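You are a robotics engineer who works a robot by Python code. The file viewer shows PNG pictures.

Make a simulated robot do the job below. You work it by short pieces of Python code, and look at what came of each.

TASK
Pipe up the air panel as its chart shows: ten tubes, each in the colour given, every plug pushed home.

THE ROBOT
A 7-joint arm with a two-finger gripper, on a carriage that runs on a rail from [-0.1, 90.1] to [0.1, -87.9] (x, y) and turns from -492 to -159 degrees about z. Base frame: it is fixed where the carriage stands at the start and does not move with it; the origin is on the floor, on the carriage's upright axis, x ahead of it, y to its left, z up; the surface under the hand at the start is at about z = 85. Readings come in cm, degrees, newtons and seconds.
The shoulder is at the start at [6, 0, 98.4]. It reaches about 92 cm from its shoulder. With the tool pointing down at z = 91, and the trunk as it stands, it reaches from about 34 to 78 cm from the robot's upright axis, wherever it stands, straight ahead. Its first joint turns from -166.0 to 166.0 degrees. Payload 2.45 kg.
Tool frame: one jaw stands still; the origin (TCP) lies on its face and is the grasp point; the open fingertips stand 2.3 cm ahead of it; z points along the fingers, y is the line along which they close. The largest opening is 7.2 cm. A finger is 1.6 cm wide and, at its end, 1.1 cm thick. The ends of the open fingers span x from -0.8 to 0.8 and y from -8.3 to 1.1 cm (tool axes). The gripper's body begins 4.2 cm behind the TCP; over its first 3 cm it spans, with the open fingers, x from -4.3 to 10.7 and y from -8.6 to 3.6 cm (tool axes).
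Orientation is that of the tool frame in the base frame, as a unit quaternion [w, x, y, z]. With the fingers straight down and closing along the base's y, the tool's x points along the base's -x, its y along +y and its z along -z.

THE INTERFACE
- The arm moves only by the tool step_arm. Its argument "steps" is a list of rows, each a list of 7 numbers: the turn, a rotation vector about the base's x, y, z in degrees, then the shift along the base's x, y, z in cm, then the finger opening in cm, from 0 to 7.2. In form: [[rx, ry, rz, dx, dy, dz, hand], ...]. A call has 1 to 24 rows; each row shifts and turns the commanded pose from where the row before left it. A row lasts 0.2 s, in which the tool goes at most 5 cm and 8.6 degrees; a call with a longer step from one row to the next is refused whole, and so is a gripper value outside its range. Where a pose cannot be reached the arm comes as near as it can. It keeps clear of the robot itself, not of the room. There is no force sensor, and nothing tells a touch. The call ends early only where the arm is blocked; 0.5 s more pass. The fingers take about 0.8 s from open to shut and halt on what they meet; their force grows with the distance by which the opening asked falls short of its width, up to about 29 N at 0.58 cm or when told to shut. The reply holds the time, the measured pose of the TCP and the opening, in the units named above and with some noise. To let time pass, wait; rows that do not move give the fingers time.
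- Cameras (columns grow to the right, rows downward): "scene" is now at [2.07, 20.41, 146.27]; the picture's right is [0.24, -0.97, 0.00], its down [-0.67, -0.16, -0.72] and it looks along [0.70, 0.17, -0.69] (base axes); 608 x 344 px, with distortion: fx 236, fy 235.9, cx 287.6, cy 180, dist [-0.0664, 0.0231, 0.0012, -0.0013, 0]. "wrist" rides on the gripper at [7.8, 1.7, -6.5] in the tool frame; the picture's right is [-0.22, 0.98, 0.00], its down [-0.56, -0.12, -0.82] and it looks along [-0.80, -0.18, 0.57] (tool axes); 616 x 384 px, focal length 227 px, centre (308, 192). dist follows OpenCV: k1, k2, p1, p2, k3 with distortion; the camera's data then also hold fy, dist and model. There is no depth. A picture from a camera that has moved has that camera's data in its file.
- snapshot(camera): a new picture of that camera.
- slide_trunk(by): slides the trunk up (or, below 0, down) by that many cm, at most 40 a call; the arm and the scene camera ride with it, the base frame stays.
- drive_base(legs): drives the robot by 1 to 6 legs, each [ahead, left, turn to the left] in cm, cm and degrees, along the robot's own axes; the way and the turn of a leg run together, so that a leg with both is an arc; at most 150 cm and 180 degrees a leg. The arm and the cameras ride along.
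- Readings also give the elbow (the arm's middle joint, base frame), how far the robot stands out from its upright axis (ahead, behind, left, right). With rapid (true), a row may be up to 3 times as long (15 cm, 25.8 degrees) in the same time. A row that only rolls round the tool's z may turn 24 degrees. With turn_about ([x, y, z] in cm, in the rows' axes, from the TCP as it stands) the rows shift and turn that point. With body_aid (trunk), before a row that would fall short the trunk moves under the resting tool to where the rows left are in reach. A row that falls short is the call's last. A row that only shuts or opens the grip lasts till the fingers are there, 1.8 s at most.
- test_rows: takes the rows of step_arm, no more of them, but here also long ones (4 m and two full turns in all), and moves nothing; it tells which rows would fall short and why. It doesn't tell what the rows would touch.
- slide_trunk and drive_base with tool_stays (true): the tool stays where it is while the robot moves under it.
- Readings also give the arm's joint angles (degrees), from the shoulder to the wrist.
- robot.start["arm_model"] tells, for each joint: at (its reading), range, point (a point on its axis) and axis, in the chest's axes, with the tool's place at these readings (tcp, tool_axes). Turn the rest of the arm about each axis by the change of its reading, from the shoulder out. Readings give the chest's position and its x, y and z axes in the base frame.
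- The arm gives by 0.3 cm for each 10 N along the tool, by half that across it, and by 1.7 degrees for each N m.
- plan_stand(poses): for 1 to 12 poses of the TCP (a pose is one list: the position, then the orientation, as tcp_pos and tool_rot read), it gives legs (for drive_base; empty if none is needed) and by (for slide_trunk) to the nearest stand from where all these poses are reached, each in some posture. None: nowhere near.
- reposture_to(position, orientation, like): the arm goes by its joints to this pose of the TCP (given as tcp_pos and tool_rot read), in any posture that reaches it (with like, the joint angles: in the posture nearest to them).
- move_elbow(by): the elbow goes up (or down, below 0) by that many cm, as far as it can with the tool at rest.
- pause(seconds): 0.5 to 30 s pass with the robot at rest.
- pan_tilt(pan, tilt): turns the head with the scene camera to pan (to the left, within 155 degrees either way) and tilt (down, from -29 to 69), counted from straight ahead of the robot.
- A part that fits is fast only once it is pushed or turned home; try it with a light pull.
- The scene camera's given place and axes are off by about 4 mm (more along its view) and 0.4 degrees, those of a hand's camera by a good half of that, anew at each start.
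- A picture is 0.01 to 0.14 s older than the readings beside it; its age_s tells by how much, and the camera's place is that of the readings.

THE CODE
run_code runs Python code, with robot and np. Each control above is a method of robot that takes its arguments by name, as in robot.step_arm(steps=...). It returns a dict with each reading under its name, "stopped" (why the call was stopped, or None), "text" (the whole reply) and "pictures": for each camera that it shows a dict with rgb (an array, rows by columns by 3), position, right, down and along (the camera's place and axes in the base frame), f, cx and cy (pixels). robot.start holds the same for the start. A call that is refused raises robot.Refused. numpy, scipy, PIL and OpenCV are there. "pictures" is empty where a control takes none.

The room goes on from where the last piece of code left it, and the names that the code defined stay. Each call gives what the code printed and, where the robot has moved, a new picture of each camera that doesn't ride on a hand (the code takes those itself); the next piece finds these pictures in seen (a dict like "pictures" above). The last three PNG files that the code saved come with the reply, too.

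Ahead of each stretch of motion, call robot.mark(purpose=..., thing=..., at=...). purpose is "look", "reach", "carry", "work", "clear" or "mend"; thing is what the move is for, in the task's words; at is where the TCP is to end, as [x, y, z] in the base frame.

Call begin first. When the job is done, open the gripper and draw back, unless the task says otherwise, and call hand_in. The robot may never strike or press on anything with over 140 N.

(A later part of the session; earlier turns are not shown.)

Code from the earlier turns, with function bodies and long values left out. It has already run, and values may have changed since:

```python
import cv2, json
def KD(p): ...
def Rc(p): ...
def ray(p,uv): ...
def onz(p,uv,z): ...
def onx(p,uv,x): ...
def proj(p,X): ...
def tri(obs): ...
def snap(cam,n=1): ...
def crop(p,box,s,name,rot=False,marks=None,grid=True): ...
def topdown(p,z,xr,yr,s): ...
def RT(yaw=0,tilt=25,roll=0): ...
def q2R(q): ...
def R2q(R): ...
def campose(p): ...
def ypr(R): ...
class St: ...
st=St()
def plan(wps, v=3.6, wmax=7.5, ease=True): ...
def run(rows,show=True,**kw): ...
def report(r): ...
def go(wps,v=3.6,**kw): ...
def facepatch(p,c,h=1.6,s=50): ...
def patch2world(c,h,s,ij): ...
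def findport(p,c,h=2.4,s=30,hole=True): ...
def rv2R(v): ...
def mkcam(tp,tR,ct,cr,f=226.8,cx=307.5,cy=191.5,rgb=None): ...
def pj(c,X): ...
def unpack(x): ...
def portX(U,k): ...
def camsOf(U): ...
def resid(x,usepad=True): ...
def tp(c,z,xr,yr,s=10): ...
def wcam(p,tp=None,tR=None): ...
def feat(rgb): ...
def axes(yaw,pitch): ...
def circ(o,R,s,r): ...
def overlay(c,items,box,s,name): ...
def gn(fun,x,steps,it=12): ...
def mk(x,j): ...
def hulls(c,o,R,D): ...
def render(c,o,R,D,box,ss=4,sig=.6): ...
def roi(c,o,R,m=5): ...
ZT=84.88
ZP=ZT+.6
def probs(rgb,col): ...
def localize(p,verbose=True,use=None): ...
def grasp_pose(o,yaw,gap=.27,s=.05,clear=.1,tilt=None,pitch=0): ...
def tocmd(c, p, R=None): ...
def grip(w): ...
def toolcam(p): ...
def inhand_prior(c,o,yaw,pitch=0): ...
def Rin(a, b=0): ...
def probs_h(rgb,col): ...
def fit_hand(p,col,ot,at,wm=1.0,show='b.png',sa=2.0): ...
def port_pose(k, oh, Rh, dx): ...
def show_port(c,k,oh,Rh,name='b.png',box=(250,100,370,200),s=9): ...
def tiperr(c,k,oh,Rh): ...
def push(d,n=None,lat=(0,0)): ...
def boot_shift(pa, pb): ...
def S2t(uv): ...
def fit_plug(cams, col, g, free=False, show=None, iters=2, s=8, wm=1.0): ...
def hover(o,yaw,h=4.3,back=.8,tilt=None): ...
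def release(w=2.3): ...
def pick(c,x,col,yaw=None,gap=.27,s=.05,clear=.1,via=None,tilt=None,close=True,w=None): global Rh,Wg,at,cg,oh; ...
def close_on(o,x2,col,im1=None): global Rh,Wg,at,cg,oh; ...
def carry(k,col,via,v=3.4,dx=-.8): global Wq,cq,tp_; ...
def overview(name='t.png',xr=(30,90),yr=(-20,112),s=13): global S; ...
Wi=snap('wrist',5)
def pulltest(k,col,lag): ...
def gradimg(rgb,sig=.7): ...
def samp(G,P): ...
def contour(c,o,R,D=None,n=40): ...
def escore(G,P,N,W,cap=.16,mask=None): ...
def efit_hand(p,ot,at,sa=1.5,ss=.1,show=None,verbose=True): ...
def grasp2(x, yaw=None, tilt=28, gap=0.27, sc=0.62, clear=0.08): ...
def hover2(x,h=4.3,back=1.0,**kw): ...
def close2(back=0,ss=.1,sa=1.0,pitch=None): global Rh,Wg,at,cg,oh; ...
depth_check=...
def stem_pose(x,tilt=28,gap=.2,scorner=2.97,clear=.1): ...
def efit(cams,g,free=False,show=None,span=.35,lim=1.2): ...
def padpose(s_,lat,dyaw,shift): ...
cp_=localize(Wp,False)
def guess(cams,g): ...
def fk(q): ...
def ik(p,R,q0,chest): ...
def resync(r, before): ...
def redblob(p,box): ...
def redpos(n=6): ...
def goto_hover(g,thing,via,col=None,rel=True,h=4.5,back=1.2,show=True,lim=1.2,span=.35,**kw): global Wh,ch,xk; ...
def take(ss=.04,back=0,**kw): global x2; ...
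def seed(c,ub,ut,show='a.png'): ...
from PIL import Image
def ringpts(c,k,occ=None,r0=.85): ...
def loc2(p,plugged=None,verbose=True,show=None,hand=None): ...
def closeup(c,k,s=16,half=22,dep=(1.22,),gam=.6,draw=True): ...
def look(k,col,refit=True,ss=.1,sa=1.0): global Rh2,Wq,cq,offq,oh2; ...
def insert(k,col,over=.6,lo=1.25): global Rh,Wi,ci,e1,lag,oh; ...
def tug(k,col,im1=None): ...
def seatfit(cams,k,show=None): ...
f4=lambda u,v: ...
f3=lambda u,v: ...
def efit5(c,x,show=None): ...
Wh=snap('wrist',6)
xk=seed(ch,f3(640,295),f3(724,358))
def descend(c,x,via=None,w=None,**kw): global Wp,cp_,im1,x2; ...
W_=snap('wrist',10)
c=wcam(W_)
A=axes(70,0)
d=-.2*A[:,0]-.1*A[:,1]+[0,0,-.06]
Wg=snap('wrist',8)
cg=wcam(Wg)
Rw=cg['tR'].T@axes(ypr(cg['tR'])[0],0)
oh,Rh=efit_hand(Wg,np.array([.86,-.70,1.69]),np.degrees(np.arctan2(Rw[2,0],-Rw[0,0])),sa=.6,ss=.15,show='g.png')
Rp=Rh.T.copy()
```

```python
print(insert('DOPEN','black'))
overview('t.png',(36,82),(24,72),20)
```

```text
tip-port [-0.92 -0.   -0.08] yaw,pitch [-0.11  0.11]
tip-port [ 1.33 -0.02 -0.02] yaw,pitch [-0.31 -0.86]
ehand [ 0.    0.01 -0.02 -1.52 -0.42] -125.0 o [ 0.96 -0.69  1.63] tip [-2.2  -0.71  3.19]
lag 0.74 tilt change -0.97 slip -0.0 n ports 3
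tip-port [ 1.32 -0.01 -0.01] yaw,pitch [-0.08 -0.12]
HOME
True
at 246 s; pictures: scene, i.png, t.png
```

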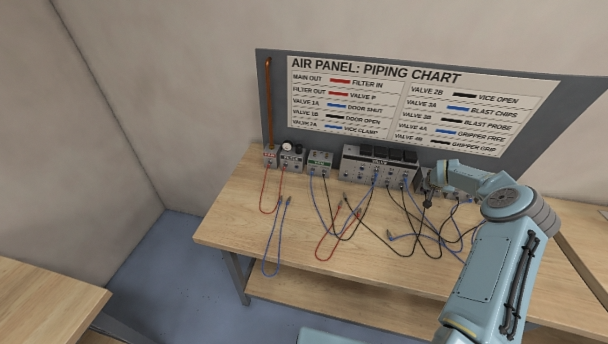

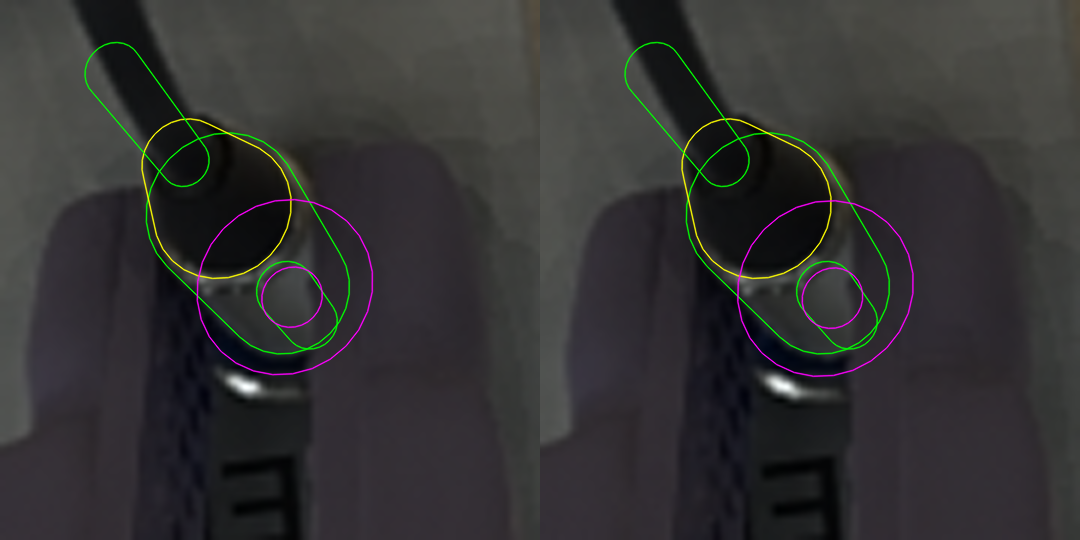

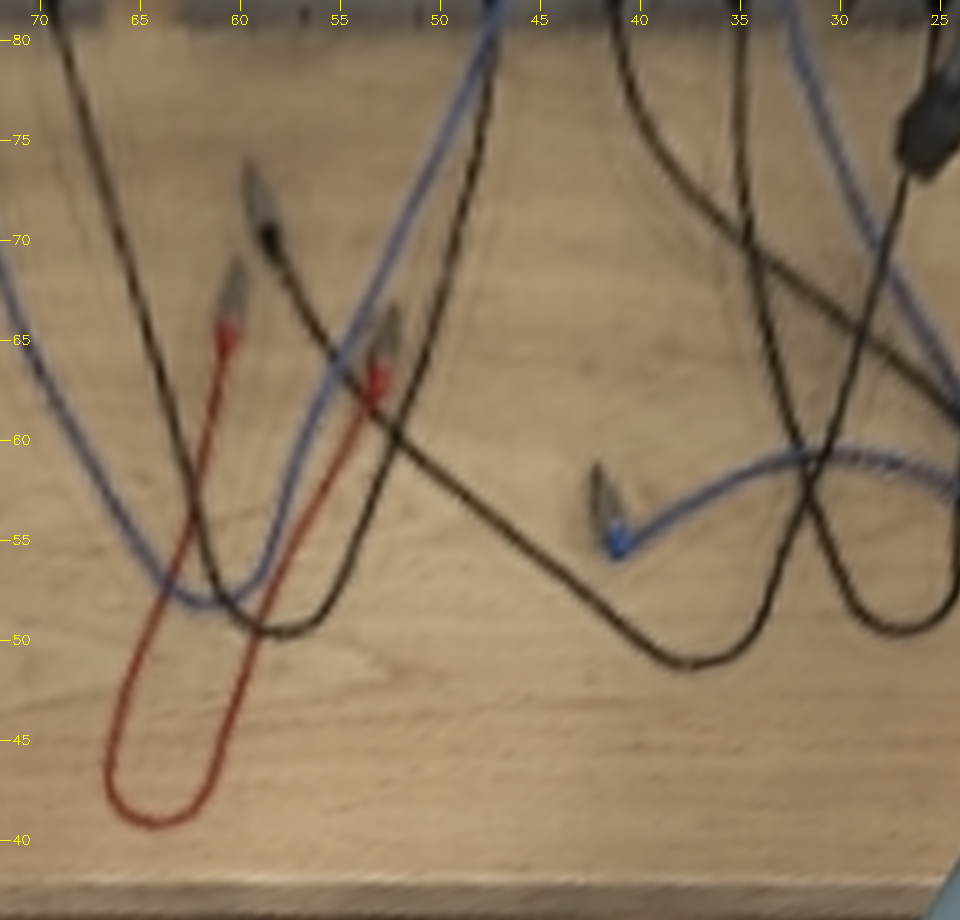

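```python
goto_hover([55.3,41.1,18],'blue tube plug for VALVE 3A',via=[(np.array([70,30.5,98.]),None),(np.array([58,39.5,95.5]),RT(15,28))])
ch=loc2(Wh); xk=efit([ch],xk[:3],span=.15); depth_check(ch,['DOPEN','4B','4A','3B','2B','2A'])
```

```text
t 249.1 cmd [53.83 41.64 91.98] [18. 28.  0.] | read-cmd [-0.2  -0.14  0.02] cam-cmd [-0.06 -0.07 -0.1 ] [-0.13  0.36  0.12] w 2.3
loc ['FOUT', 'P', 'SHUT'] d [ 0.06 -0.14 -0.03 -0.12  0.01 -0.08] res [-0.1 -0.  -0.  -0.1  0.   0.1] | act-cmd [ 0.01 -0.21 -0.13] [-0.22  0.31  0.  ]
efit [55.07 41.51 17.   85.48  0.  ] -177.0
loc2 {'FOUT': 26, 'P': 23, '1B': 13, '1A': 34, '3A': 30, 'SHUT': 43} d [-0.02 -0.19 -0.01 -0.13  0.01 -0.04  0.01] rms 0.021461448297462687 | act-cmd [-0.08 -0.25 -0.11]
efit [55.01 41.47 17.04 85.48  0.  ] -177.7
DOPEN depth vs home -0.5
4B depth vs home -0.3
4A depth vs home -0.6
3B depth vs home -0.6
2B depth vs home -0.6
2A depth vs home -0.6
at 249 s; pictures: scene, a.png, d.png
```

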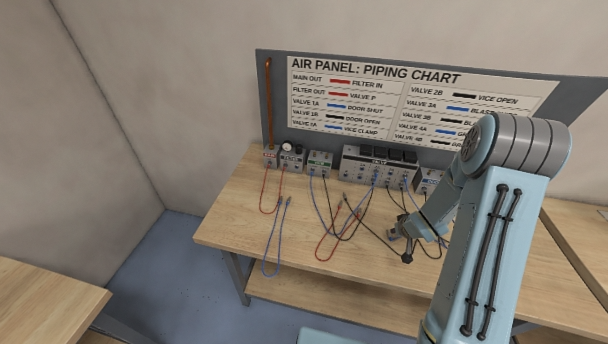

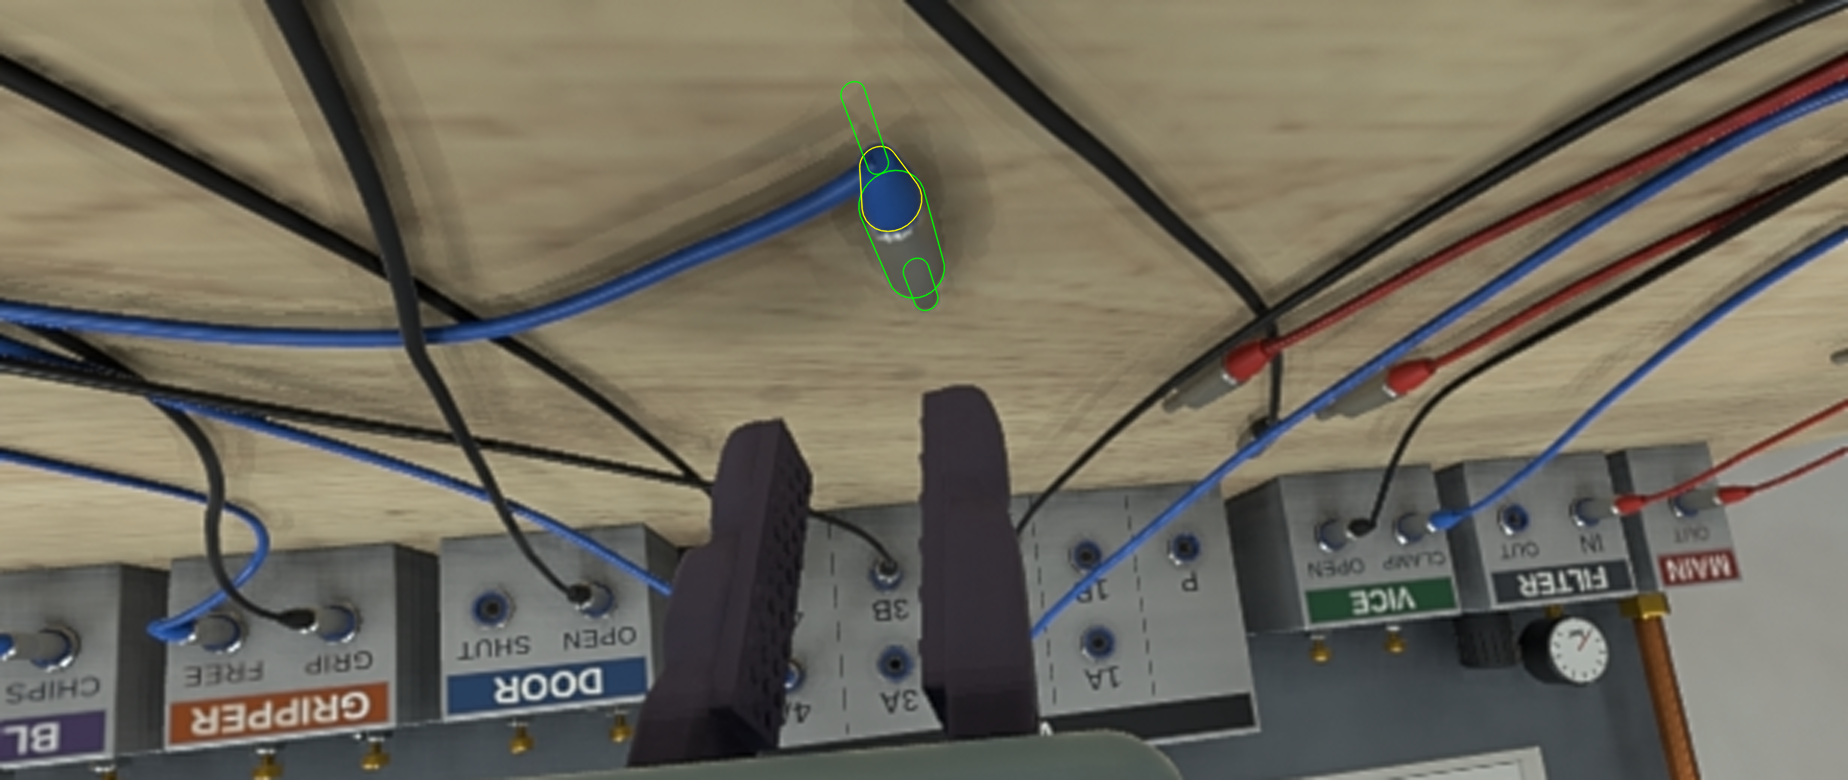

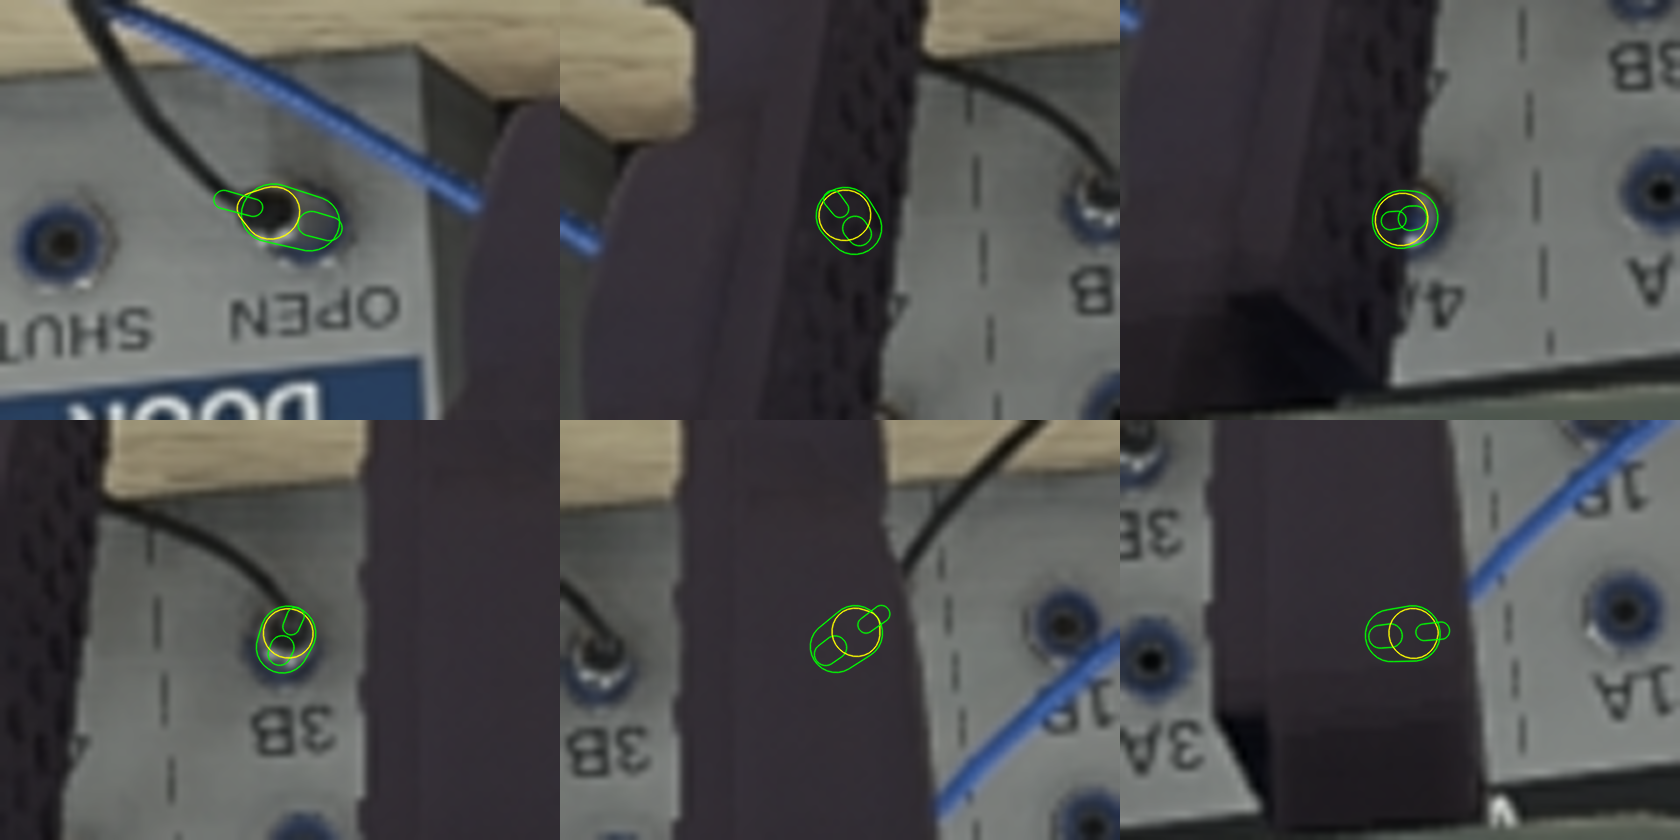

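```python
for uv in [(840,183),(800,205),(760,225),(720,242)]:
    X=onz(ch,f3(*uv),85.45); print((axes(xk[2],0).T@(X-[xk[0],xk[1],ZP]))[:2])
print(take(w=1.9))
```

```text
[-0.72 -0.75]
[-0.41 -1.6 ]
[-0.12 -2.5 ]
[ 0.1  -3.42]
grasp [54.69 42.34 87.34] body corner x 58.66
efit [55.02 41.5  16.95 85.47  0.38] -330.2
before closing: plug in tool [ 0.86 -1.1   1.74] finger corner over table 0.15
t 251.2 cmd [54.77 42.59 87.46] [17.21 27.7  -0.  ] | read-cmd [-0.2  -0.1  -0.03] cam-cmd [-0.08  0.06  0.01] [0.1  0.24 0.09] w 1.11
ehand [-0.01 -0.01  0.08 -0.58 -0.04] -134.1 o [ 0.86 -0.71  1.69] tip [-2.27 -0.72  3.31]
True
at 251 s; pictures: scene, g.png
```

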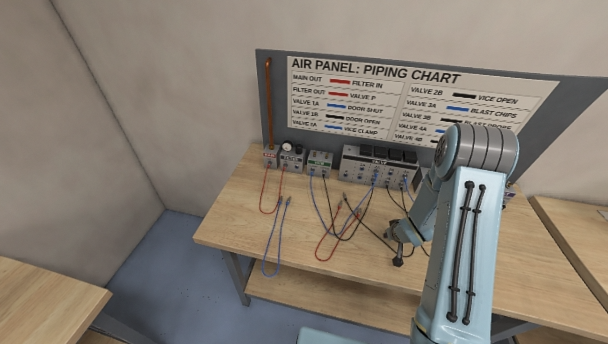

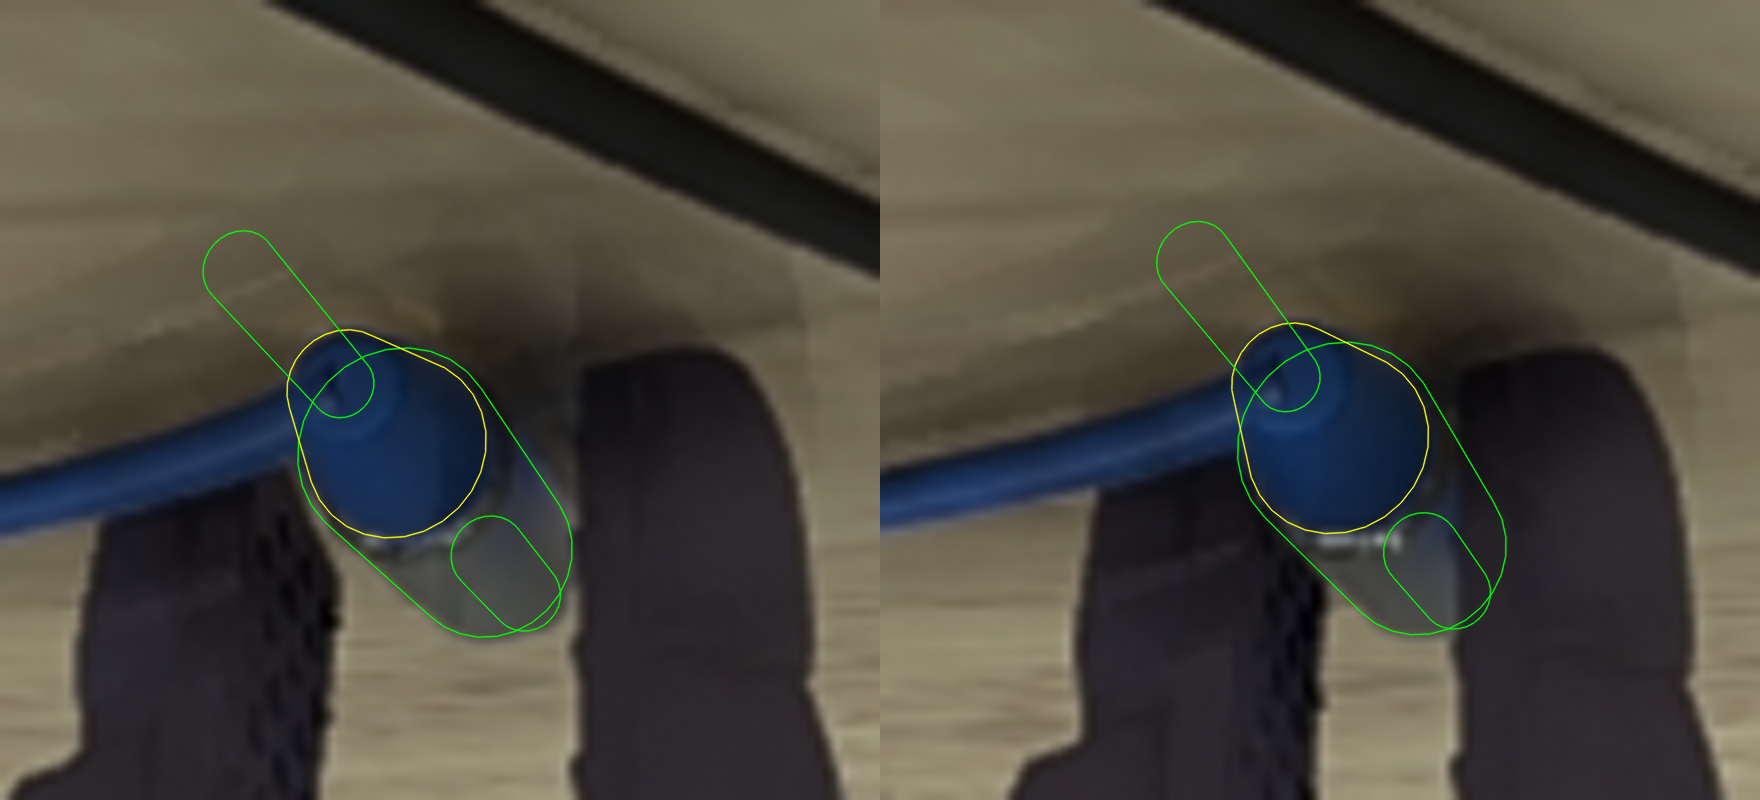

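```python
carry('3A','blue',via=[(st.p+[1,.2,2.5],None),(np.array([65,43.3,94.3]),Rh.T.copy())])
overview('t.png',(36,82),(14,72),18)
```

```text
t 253.5 cmd [76.53 43.32 95.89] [ 0.04 27.38 -0.  ] | read-cmd [-0.15 -0.08 -0.07] cam-cmd [ 0.08  0.14 -0.13] [-0.01 -0.08  0.27] w 1.11
loc2 {'P': 24, '1B': 45, '1A': 45, '2B': 13, '2A': 17, 'SHUT': 45} d [-0.04 -0.09  0.01 -0.11 -0.01  0.02 -0.  ] rms 0.00918716959914514 | act-cmd [ 0.04  0.05 -0.12]
ehand [-0.01 -0.01 -0.08 -1.62 -0.23] -150.7 o [ 0.9  -0.72  1.76] tip [-2.27 -0.73  3.29]
tip-port [-0.77  0.11  0.01] yaw,pitch [ 0.01 -0.07]
tip-port [-0.77  0.09  0.03] yaw,pitch [-0.19  1.55]
at 253 s; pictures: scene, b.png, t.png
```

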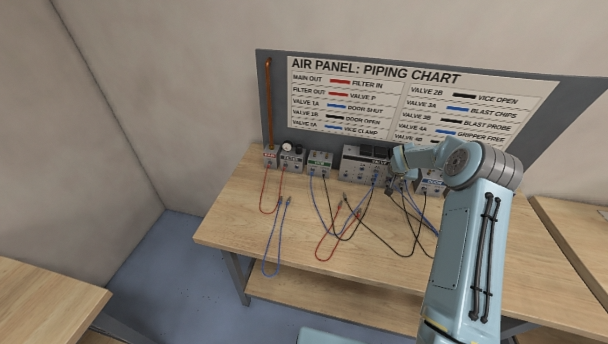

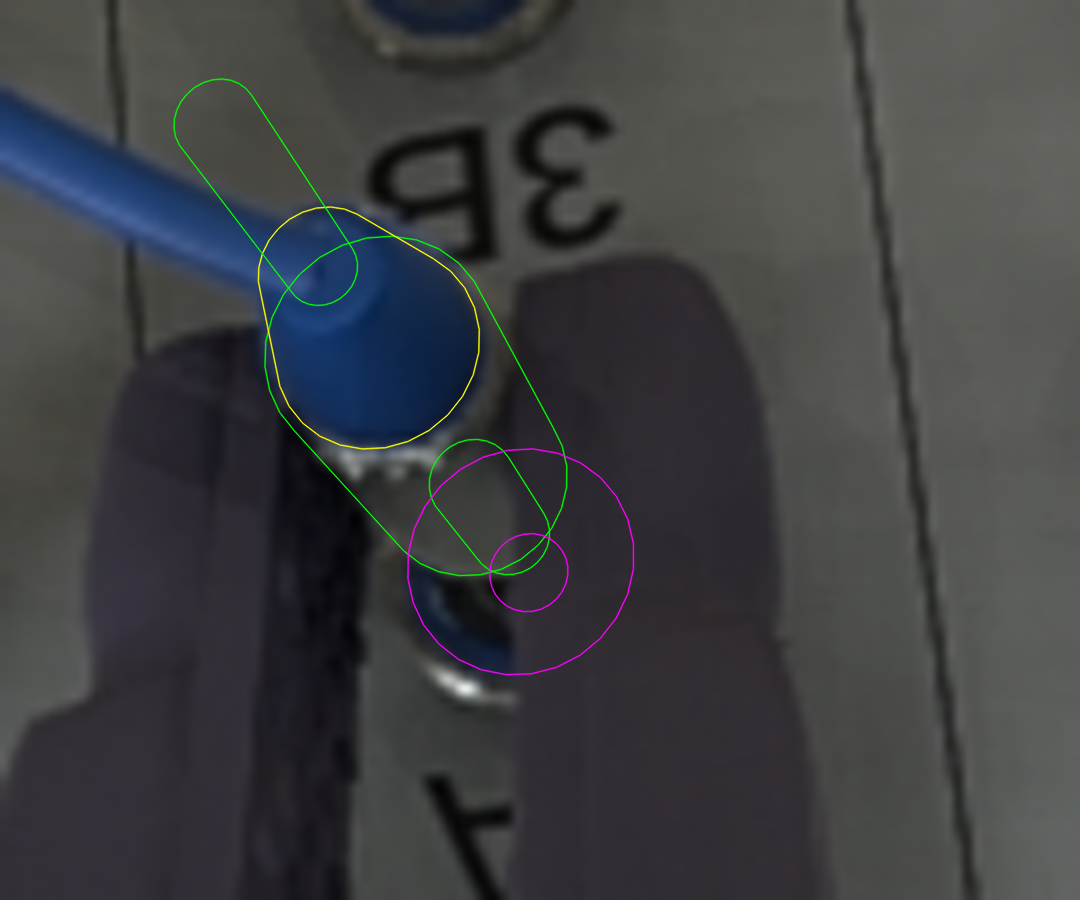

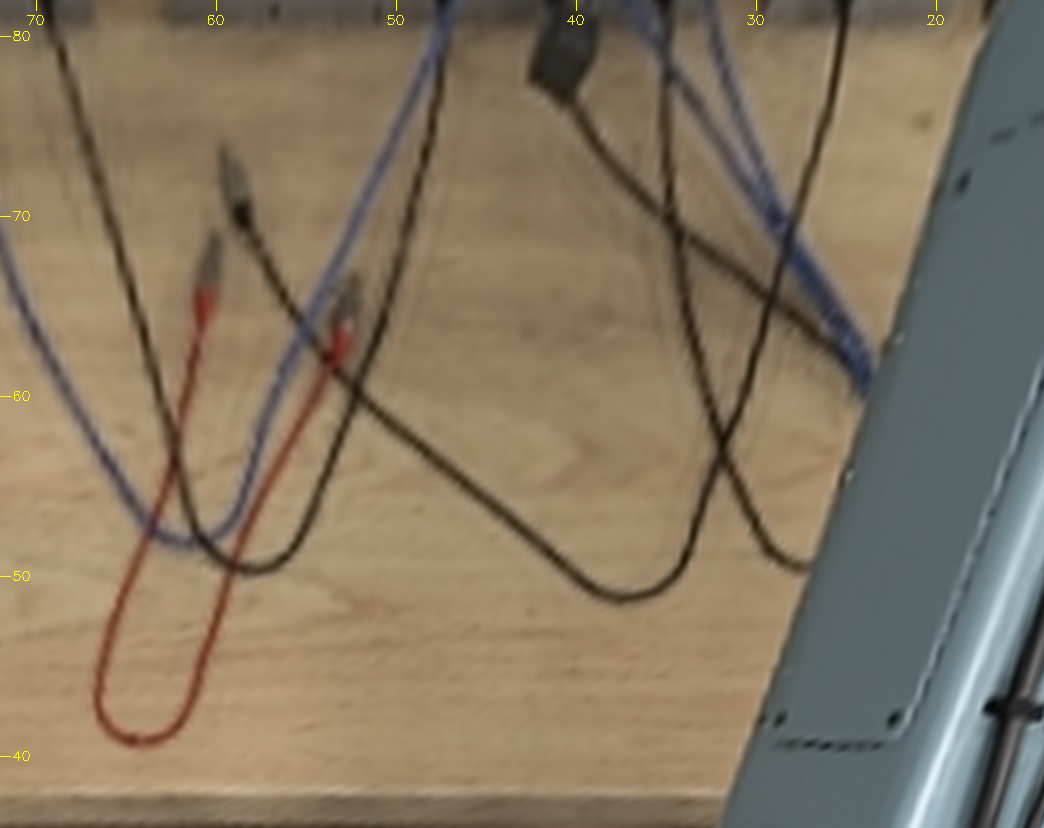

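```python
print(insert('3A','blue'))
Image.fromarray(cv2.resize(Wi['rgb'][:270],None,fx=3,fy=3,interpolation=cv2.INTER_CUBIC)).save('a.png')
```

```text
tip-port [-0.77  0.11  0.01] yaw,pitch [ 0.01 -0.07]
tip-port [ 1.48 -0.02 -0.01] yaw,pitch [ 0.   -0.66]
ehand [ 0.   -0.01 -0.09 -1.79 -0.28] -156.9 o [ 0.9  -0.72  1.77] tip [-2.28 -0.73  3.29]
lag 0.6 tilt change -0.59 slip -0.0 n ports 7
tip-port [ 1.45 -0.01  0.01] yaw,pitch [0.25 0.41]
HOME
True
at 256 s; pictures: scene, i.png, a.png
```

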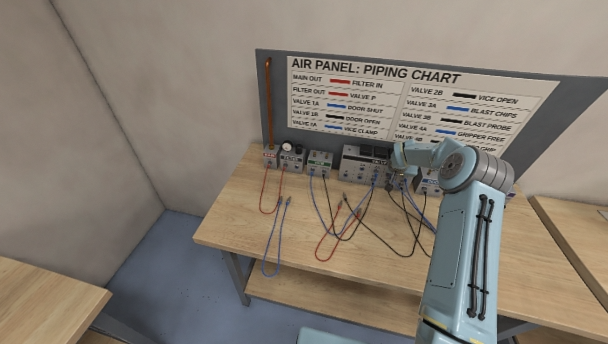

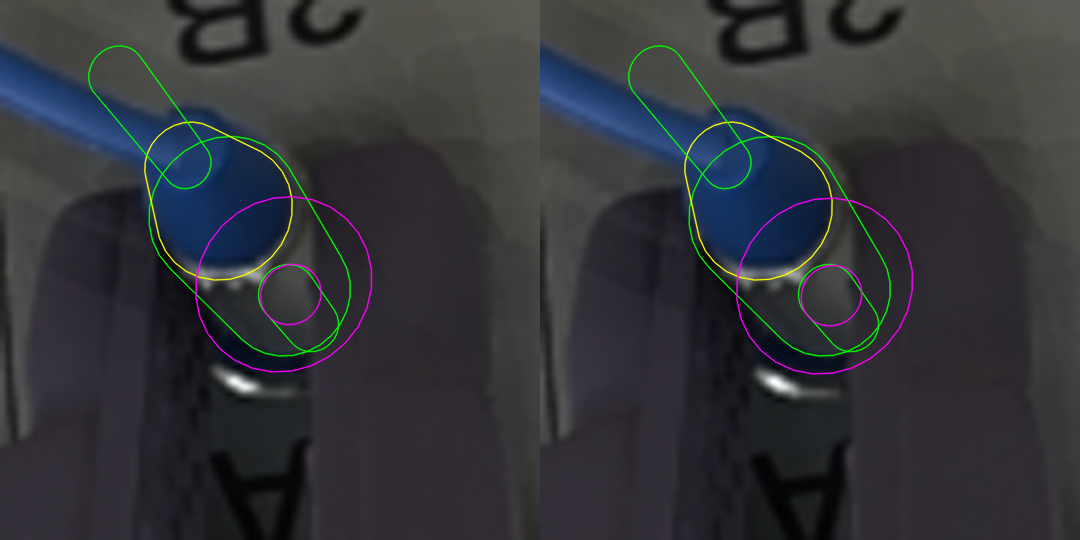

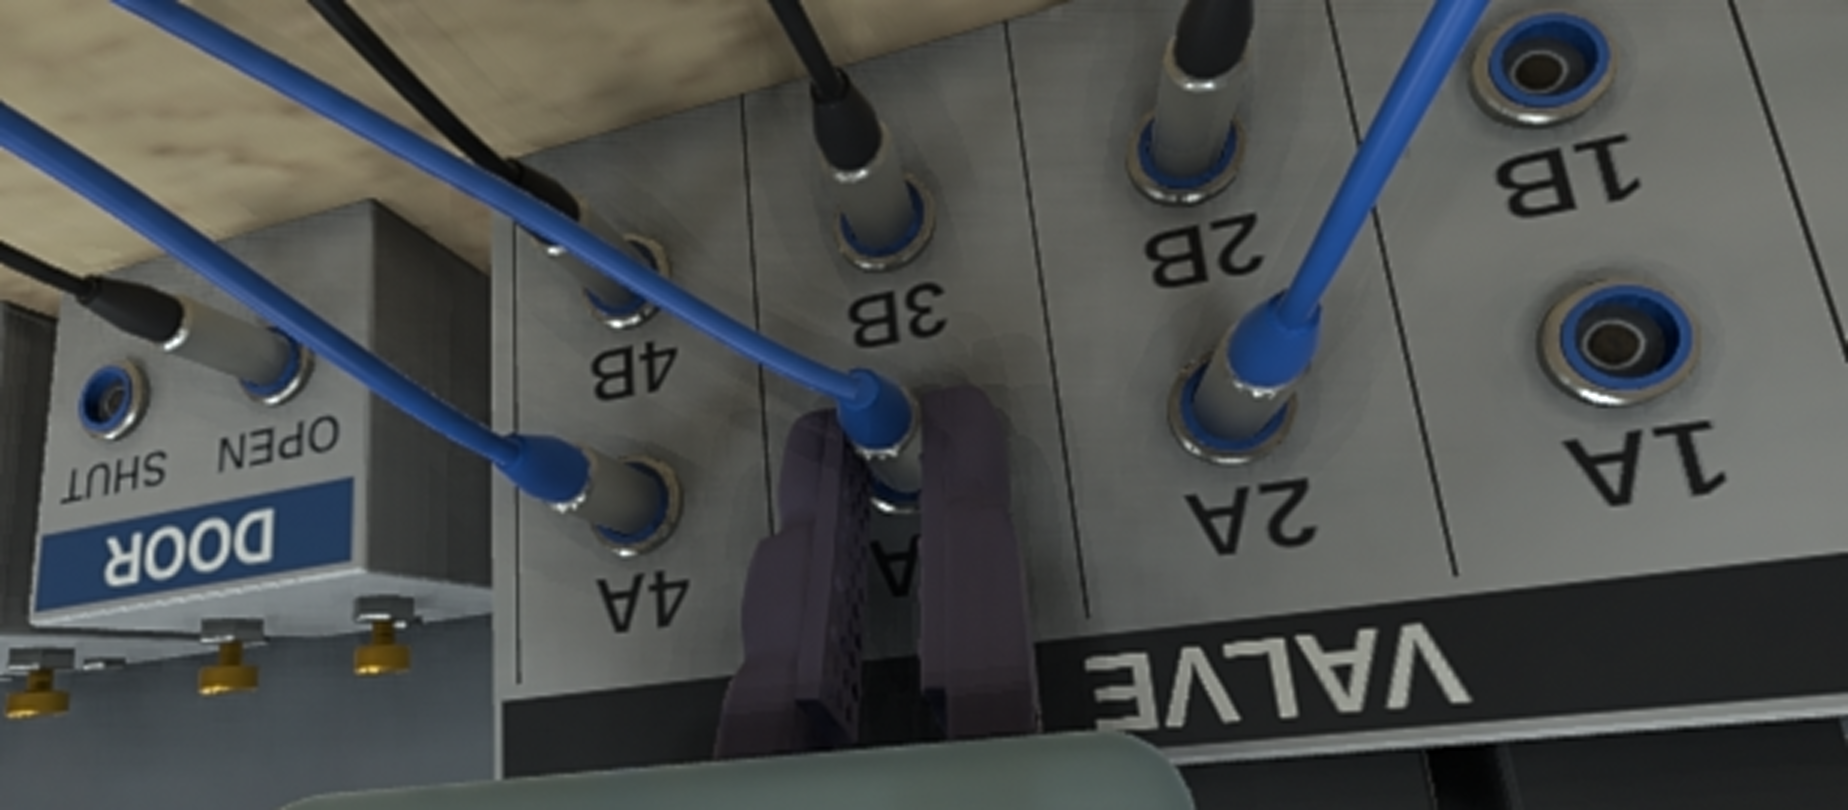

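```python
w=release()
robot.mark(purpose='reach',thing='red tube plug for FILTER OUT',at=[63.5,54,87.4])
go(w+[(np.array([70,42.5,100.]),None,None),(np.array([61,40.5,96.5]),RT(-12,28),None)])
r=robot.drive_base(legs=[[0,14,0]]); resync(r,None)
Wh=snap('wrist',6); ch=loc2(Wh); Image.fromarray(cv2.resize(Wh['rgb'][:270],None,fx=3,fy=3,interpolation=cv2.INTER_CUBIC)).save('a.png')
S1=snap('scene',6)
overview('t.png',(36,82),(44,92),20)
```

```text
t 258.3 cmd [61.  40.5 96.5] [-12.  28.  -0.] | read-cmd [-0.23  0.   -0.06] cam-cmd [-0.29  0.11 -0.07] [-0.07  0.41  0.03] w 2.31
259.8 base [-0.3, 59.22, 0.5] cmd [60.74 54.64 96.59] [-12.01  28.4    0.08] stopped None
loc2 {'P': 45, '1B': 45, '1A': 45, 'SHUT': 20} d [ 0.    0.01 -0.22 -0.1   0.02 -0.05  0.01] rms 0.01815946362713267 | act-cmd [-0.01 -0.06 -0.32]
at 260 s; pictures: scene, a.png, t.png
```

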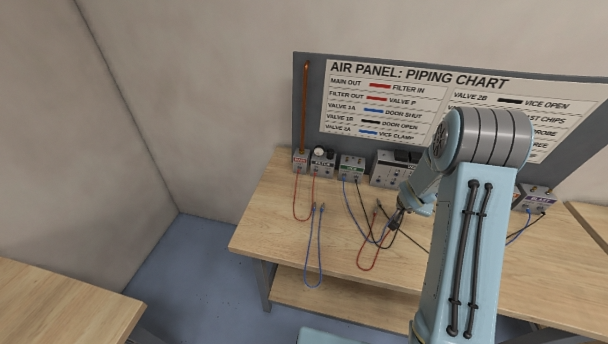

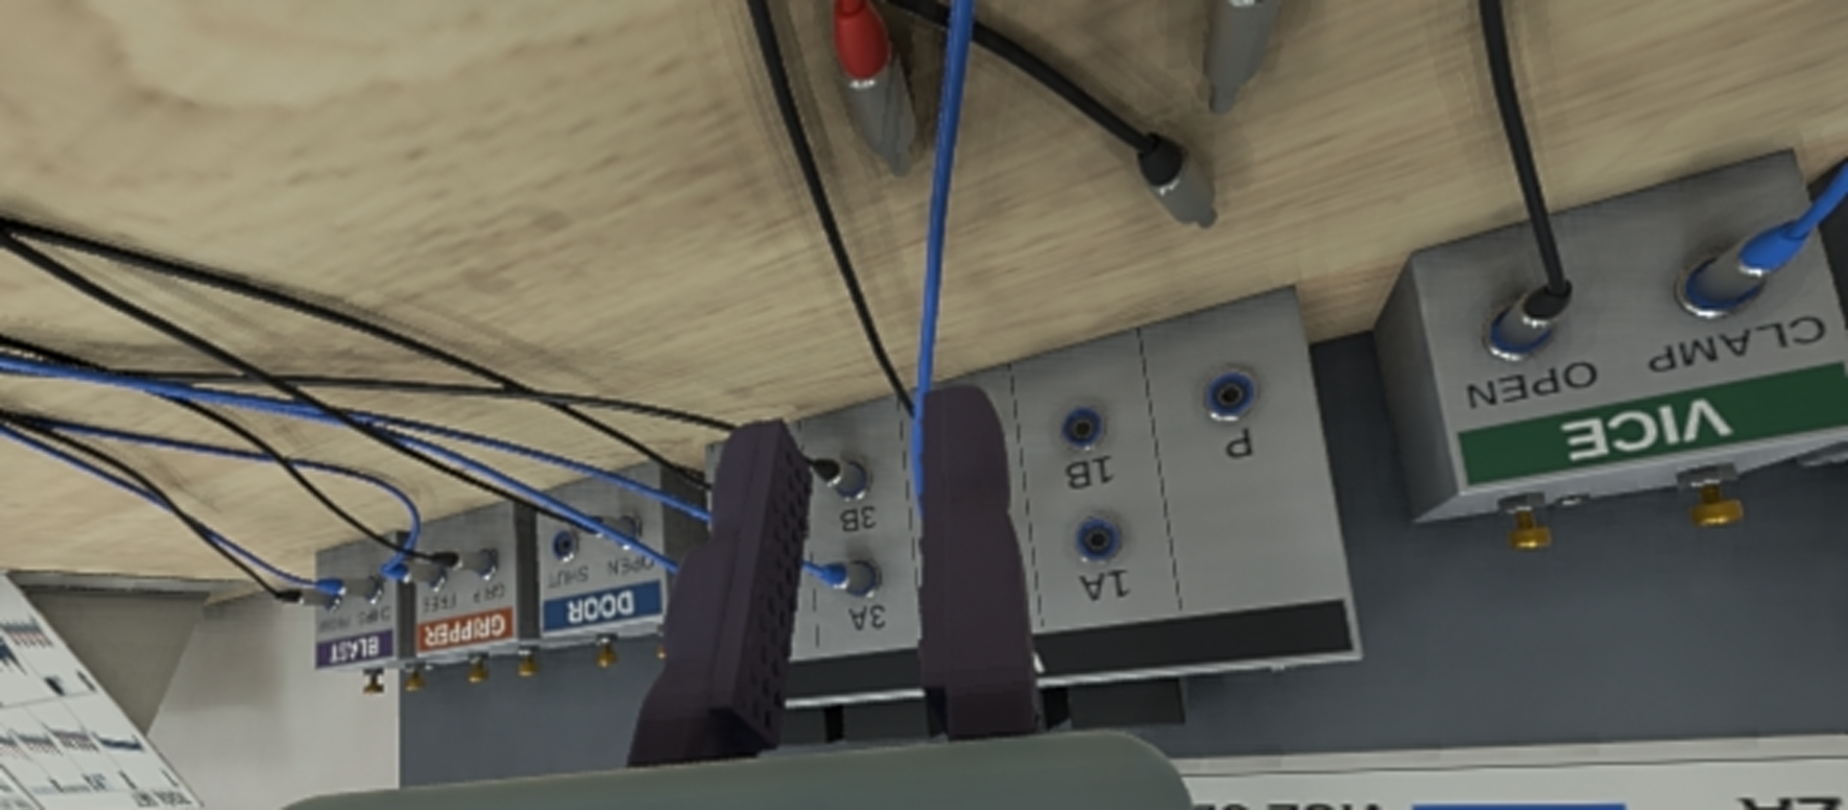

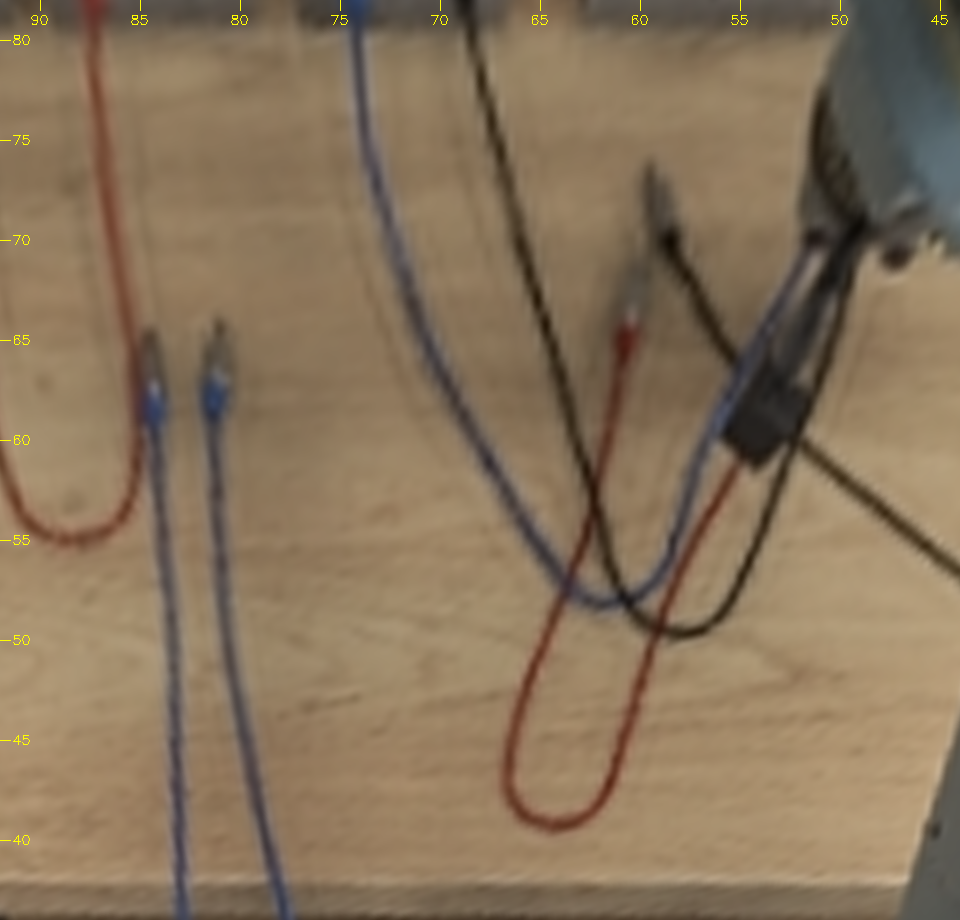

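```python
xk=seed(ch,f3(862,70),f3(900,170),None); A=axes(xk[2],0); o=np.array([xk[0],xk[1],ZP])
for n,uvs,zs in [('2A',[(962,3),(952,80),(940,170),(932,270)],(87,88,89,90)),('2B',[(760,3),(790,90),(820,180)],(85.5,86.2,87)),('K2',[(900,3),(980,38),(1060,85)],(85.1,))]:
    for uv in uvs:
        print(n,uv,[(z,(A.T@(onz(ch,f3(*uv),z)-o))[:2].round(1).tolist()) for z in zs])
xka=seed(ch,f3(1163,172),f3(1208,218),None)
overlay(ch,[(np.array([x[0],x[1],x[3]]),axes(x[2],x[4])) for x in(xk,xka)],(220,0,460,120),6,'a.png');
```

```text
efit [ 63.01  53.31 -11.89  85.48   0.  ] -191.4
2A (962, 3) [(87, [-1.9, 2.2]), (88, [-2.9, 2.2]), (89, [-3.8, 2.2]), (90, [-4.8, 2.3])]
2A (952, 80) [(87, [-0.4, 1.8]), (88, [-1.5, 1.8]), (89, [-2.6, 1.9]), (90, [-3.7, 2.0])]
2A (940, 170) [(87, [2.0, 1.1]), (88, [0.7, 1.2]), (89, [-0.6, 1.4]), (90, [-1.9, 1.5])]
2A (932, 270) [(87, [6.0, 0.2]), (88, [4.3, 0.4]), (89, [2.6, 0.6]), (90, [1.0, 0.8])]
2B (760, 3) [(85.5, [-1.6, -1.6]), (86.2, [-2.2, -1.4]), (87, [-2.9, -1.1])]
2B (790, 90) [(85.5, [0.4, -1.8]), (86.2, [-0.3, -1.6]), (87, [-1.1, -1.3])]
2B (820, 180) [(85.5, [3.3, -2.2]), (86.2, [2.4, -1.9]), (87, [1.4, -1.6])]
K2 (900, 3) [(85.1, [-0.5, 0.9])]
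K2 (980, 38) [(85.1, [0.8, 2.4])]
K2 (1060, 85) [(85.1, [2.6, 4.1])]
efit [70.09 58.81 18.12 85.48  0.  ] -101.4
at 260 s; pictures: a.png
```

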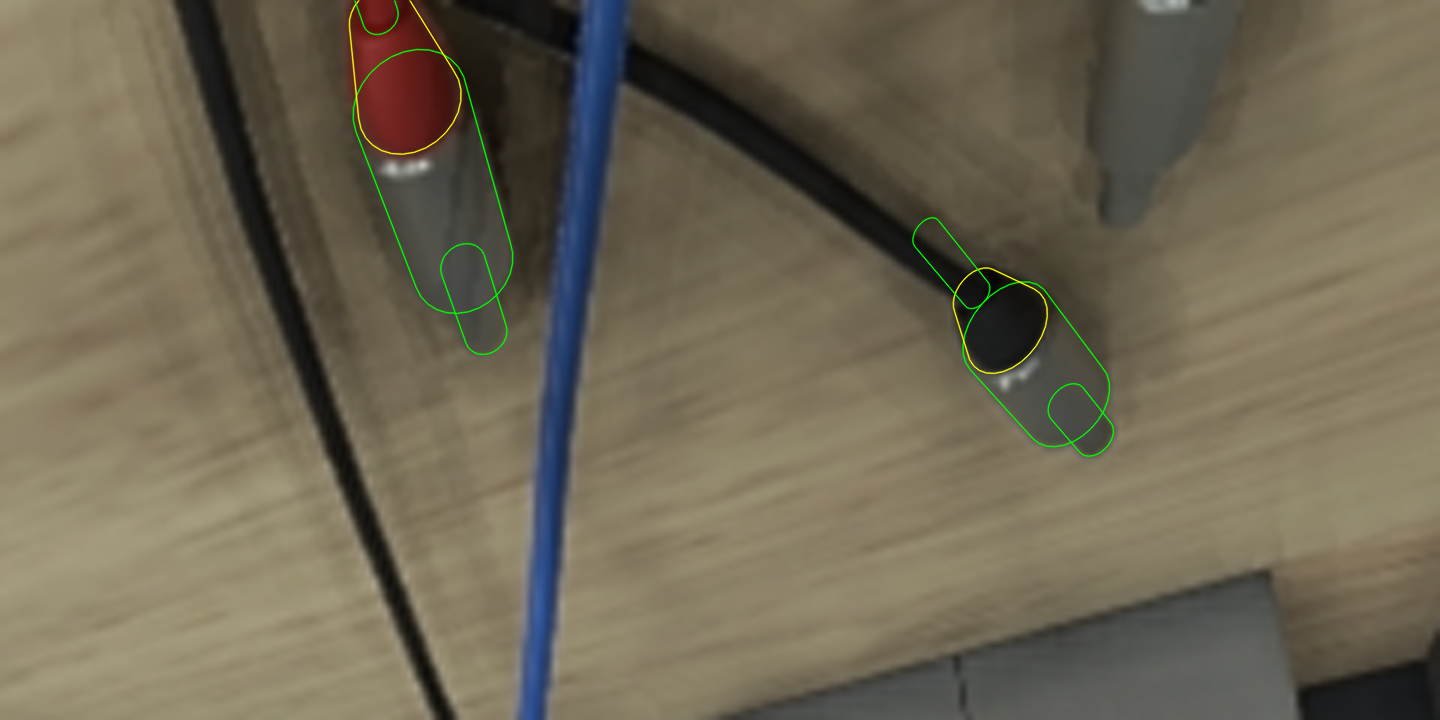

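```python
gp,gR=grasp2(xk,gap=.17,sc=.74); cp,cR=tocmd(ch,gp,gR); L=A[:,1]; U=A[:,0]
go([(cp-1.25*L+[0,0,5.0]-.5*U,cR,1.6),(cp-1.25*L+[0,0,2.1],cR,1.6),(cp-.6*L+[0,0,1.8],cR,1.6),(cp+[0,0,1.65],cR,1.6)],v=1.8)
Wh=snap('wrist',6); c2=loc2(Wh); x=efit([ch,c2],xk[:3],span=.15)
overlay(c2,[(np.array([x[0],x[1],x[3]]),axes(x[2],x[4]))],(190,20,430,230),5,'a.png'); print(c2['tR'].T@(np.array([x[0],x[1],ZP])-c2['tp']))
```

```text
t 261.6 cmd [63.16 54.18 89.32] [-11.84  28.     0.1 ] | read-cmd [ 0.06 -0.02 -0.22] cam-cmd [ 0.15  0.04 -0.2 ] [-0.17 -0.11 -0.29] w 1.66
loc2 {'P': 45, '1B': 45, '1A': 31} d [ 0.03 -0.03 -0.11 -0.01  0.01 -0.01  0.01] rms 0.01192268826865176 | act-cmd [ 0.18  0.01 -0.31]
efit [ 63.04  53.32 -12.22  85.48   0.  ] -382.3
[ 1.75 -0.91  3.07]
at 262 s; pictures: scene, a.png
```

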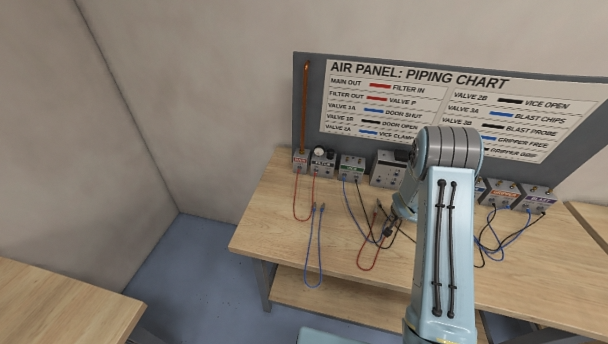

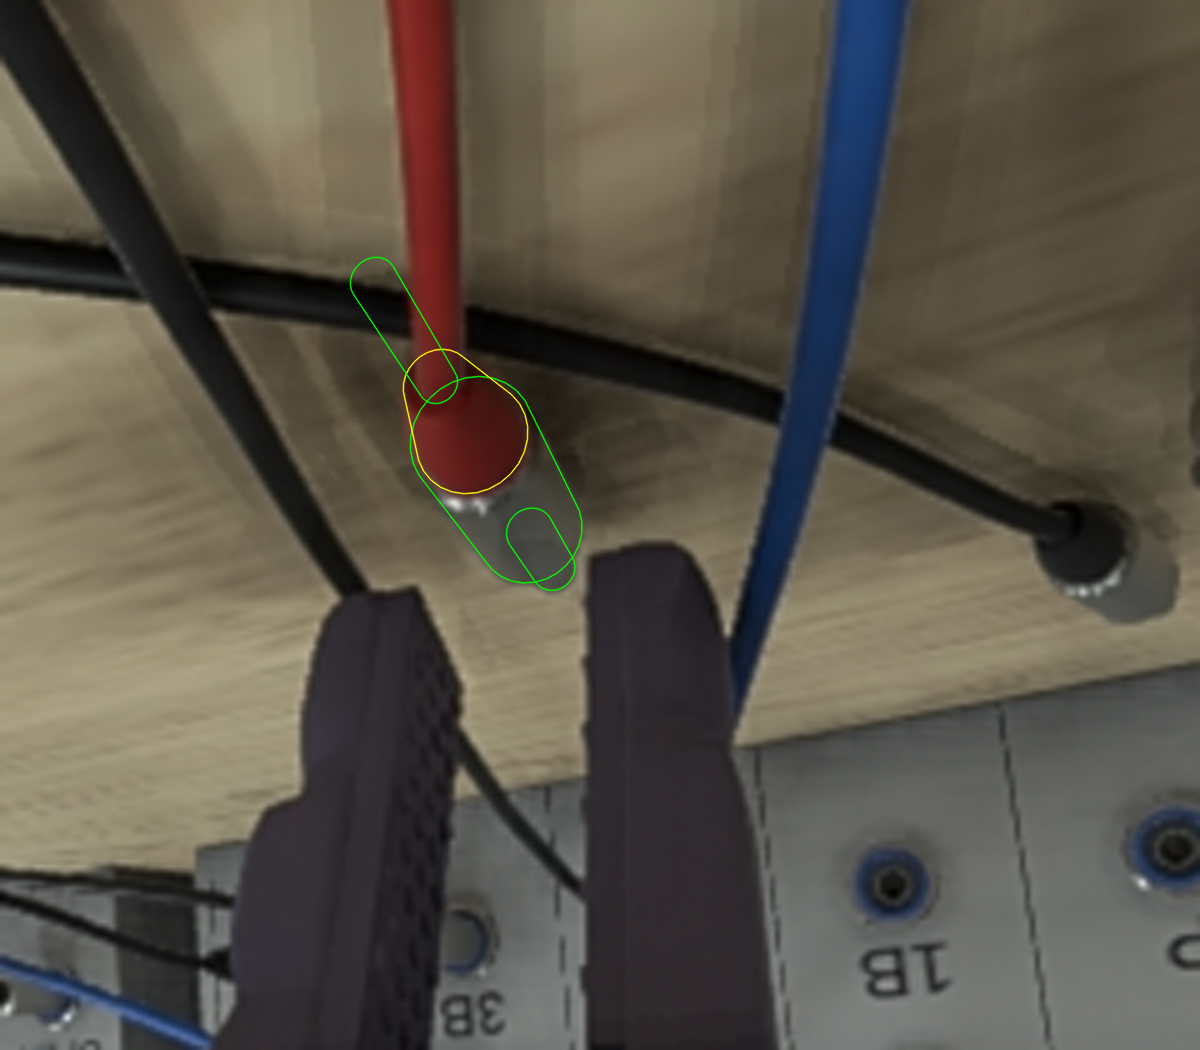

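```python
def rayd(c,uv): return Rc(c)@np.array([(uv[0]-c['cx'])/c['f'],(uv[1]-c['cy'])/c['f'],1])
def tube3d(c1,uv1a,uv1b,c2,uv2):
    n=np.cross(rayd(c1,uv1a),rayd(c1,uv1b)); d=rayd(c2,uv2)
    return c2['position']+d*((c1['position']-c2['position'])@n/(d@n))
f5=lambda u,v:np.array([190+(u+.5)/5-.5,20+(v+.5)/5-.5])
o=np.array([x[0],x[1],ZT]); A=axes(x[2],0)
for uv in [(180,290),(260,430),(350,585)]: print('2B',A.T@(tube3d(ch,f3(760,3),f3(820,180),c2,f5(*uv))-o))
for uv in [(520,335),(650,370),(760,402),(860,435)]: print('K2',A.T@(onz(c2,f5(*uv),ZT+.2)-o))
print('tcp',A.T@(c2['tp']-o))
```

```text
2B [-2.41 -1.61  0.25]
2B [-1.06 -1.66  0.73]
2B [ 1.05 -1.75  1.41]
K2 [-0.83  0.74  0.2 ]
K2 [0.14 1.77 0.2 ]
K2 [1.14 2.77 0.2 ]
K2 [2.26 3.82 0.2 ]
tcp [0.11 0.92 4.12]
at 262 s; pictures: none, as the robot has not moved
```

```python
ch=c2; xk=x.copy()
print(take(via=lambda cp,cR:[(cp+[0,0,.9],cR,None)],gap=.25,sc=.70))
```

```text
grasp [63.16 54.21 87.34] body corner x 65.58
efit [ 63.11  53.28 -12.74  85.45   0.32] -335.3
before closing: plug in tool [ 0.85 -0.93  2.02] finger corner over table 0.37
NOT CLOSED
False
at 262 s; pictures: scene, g.png
```

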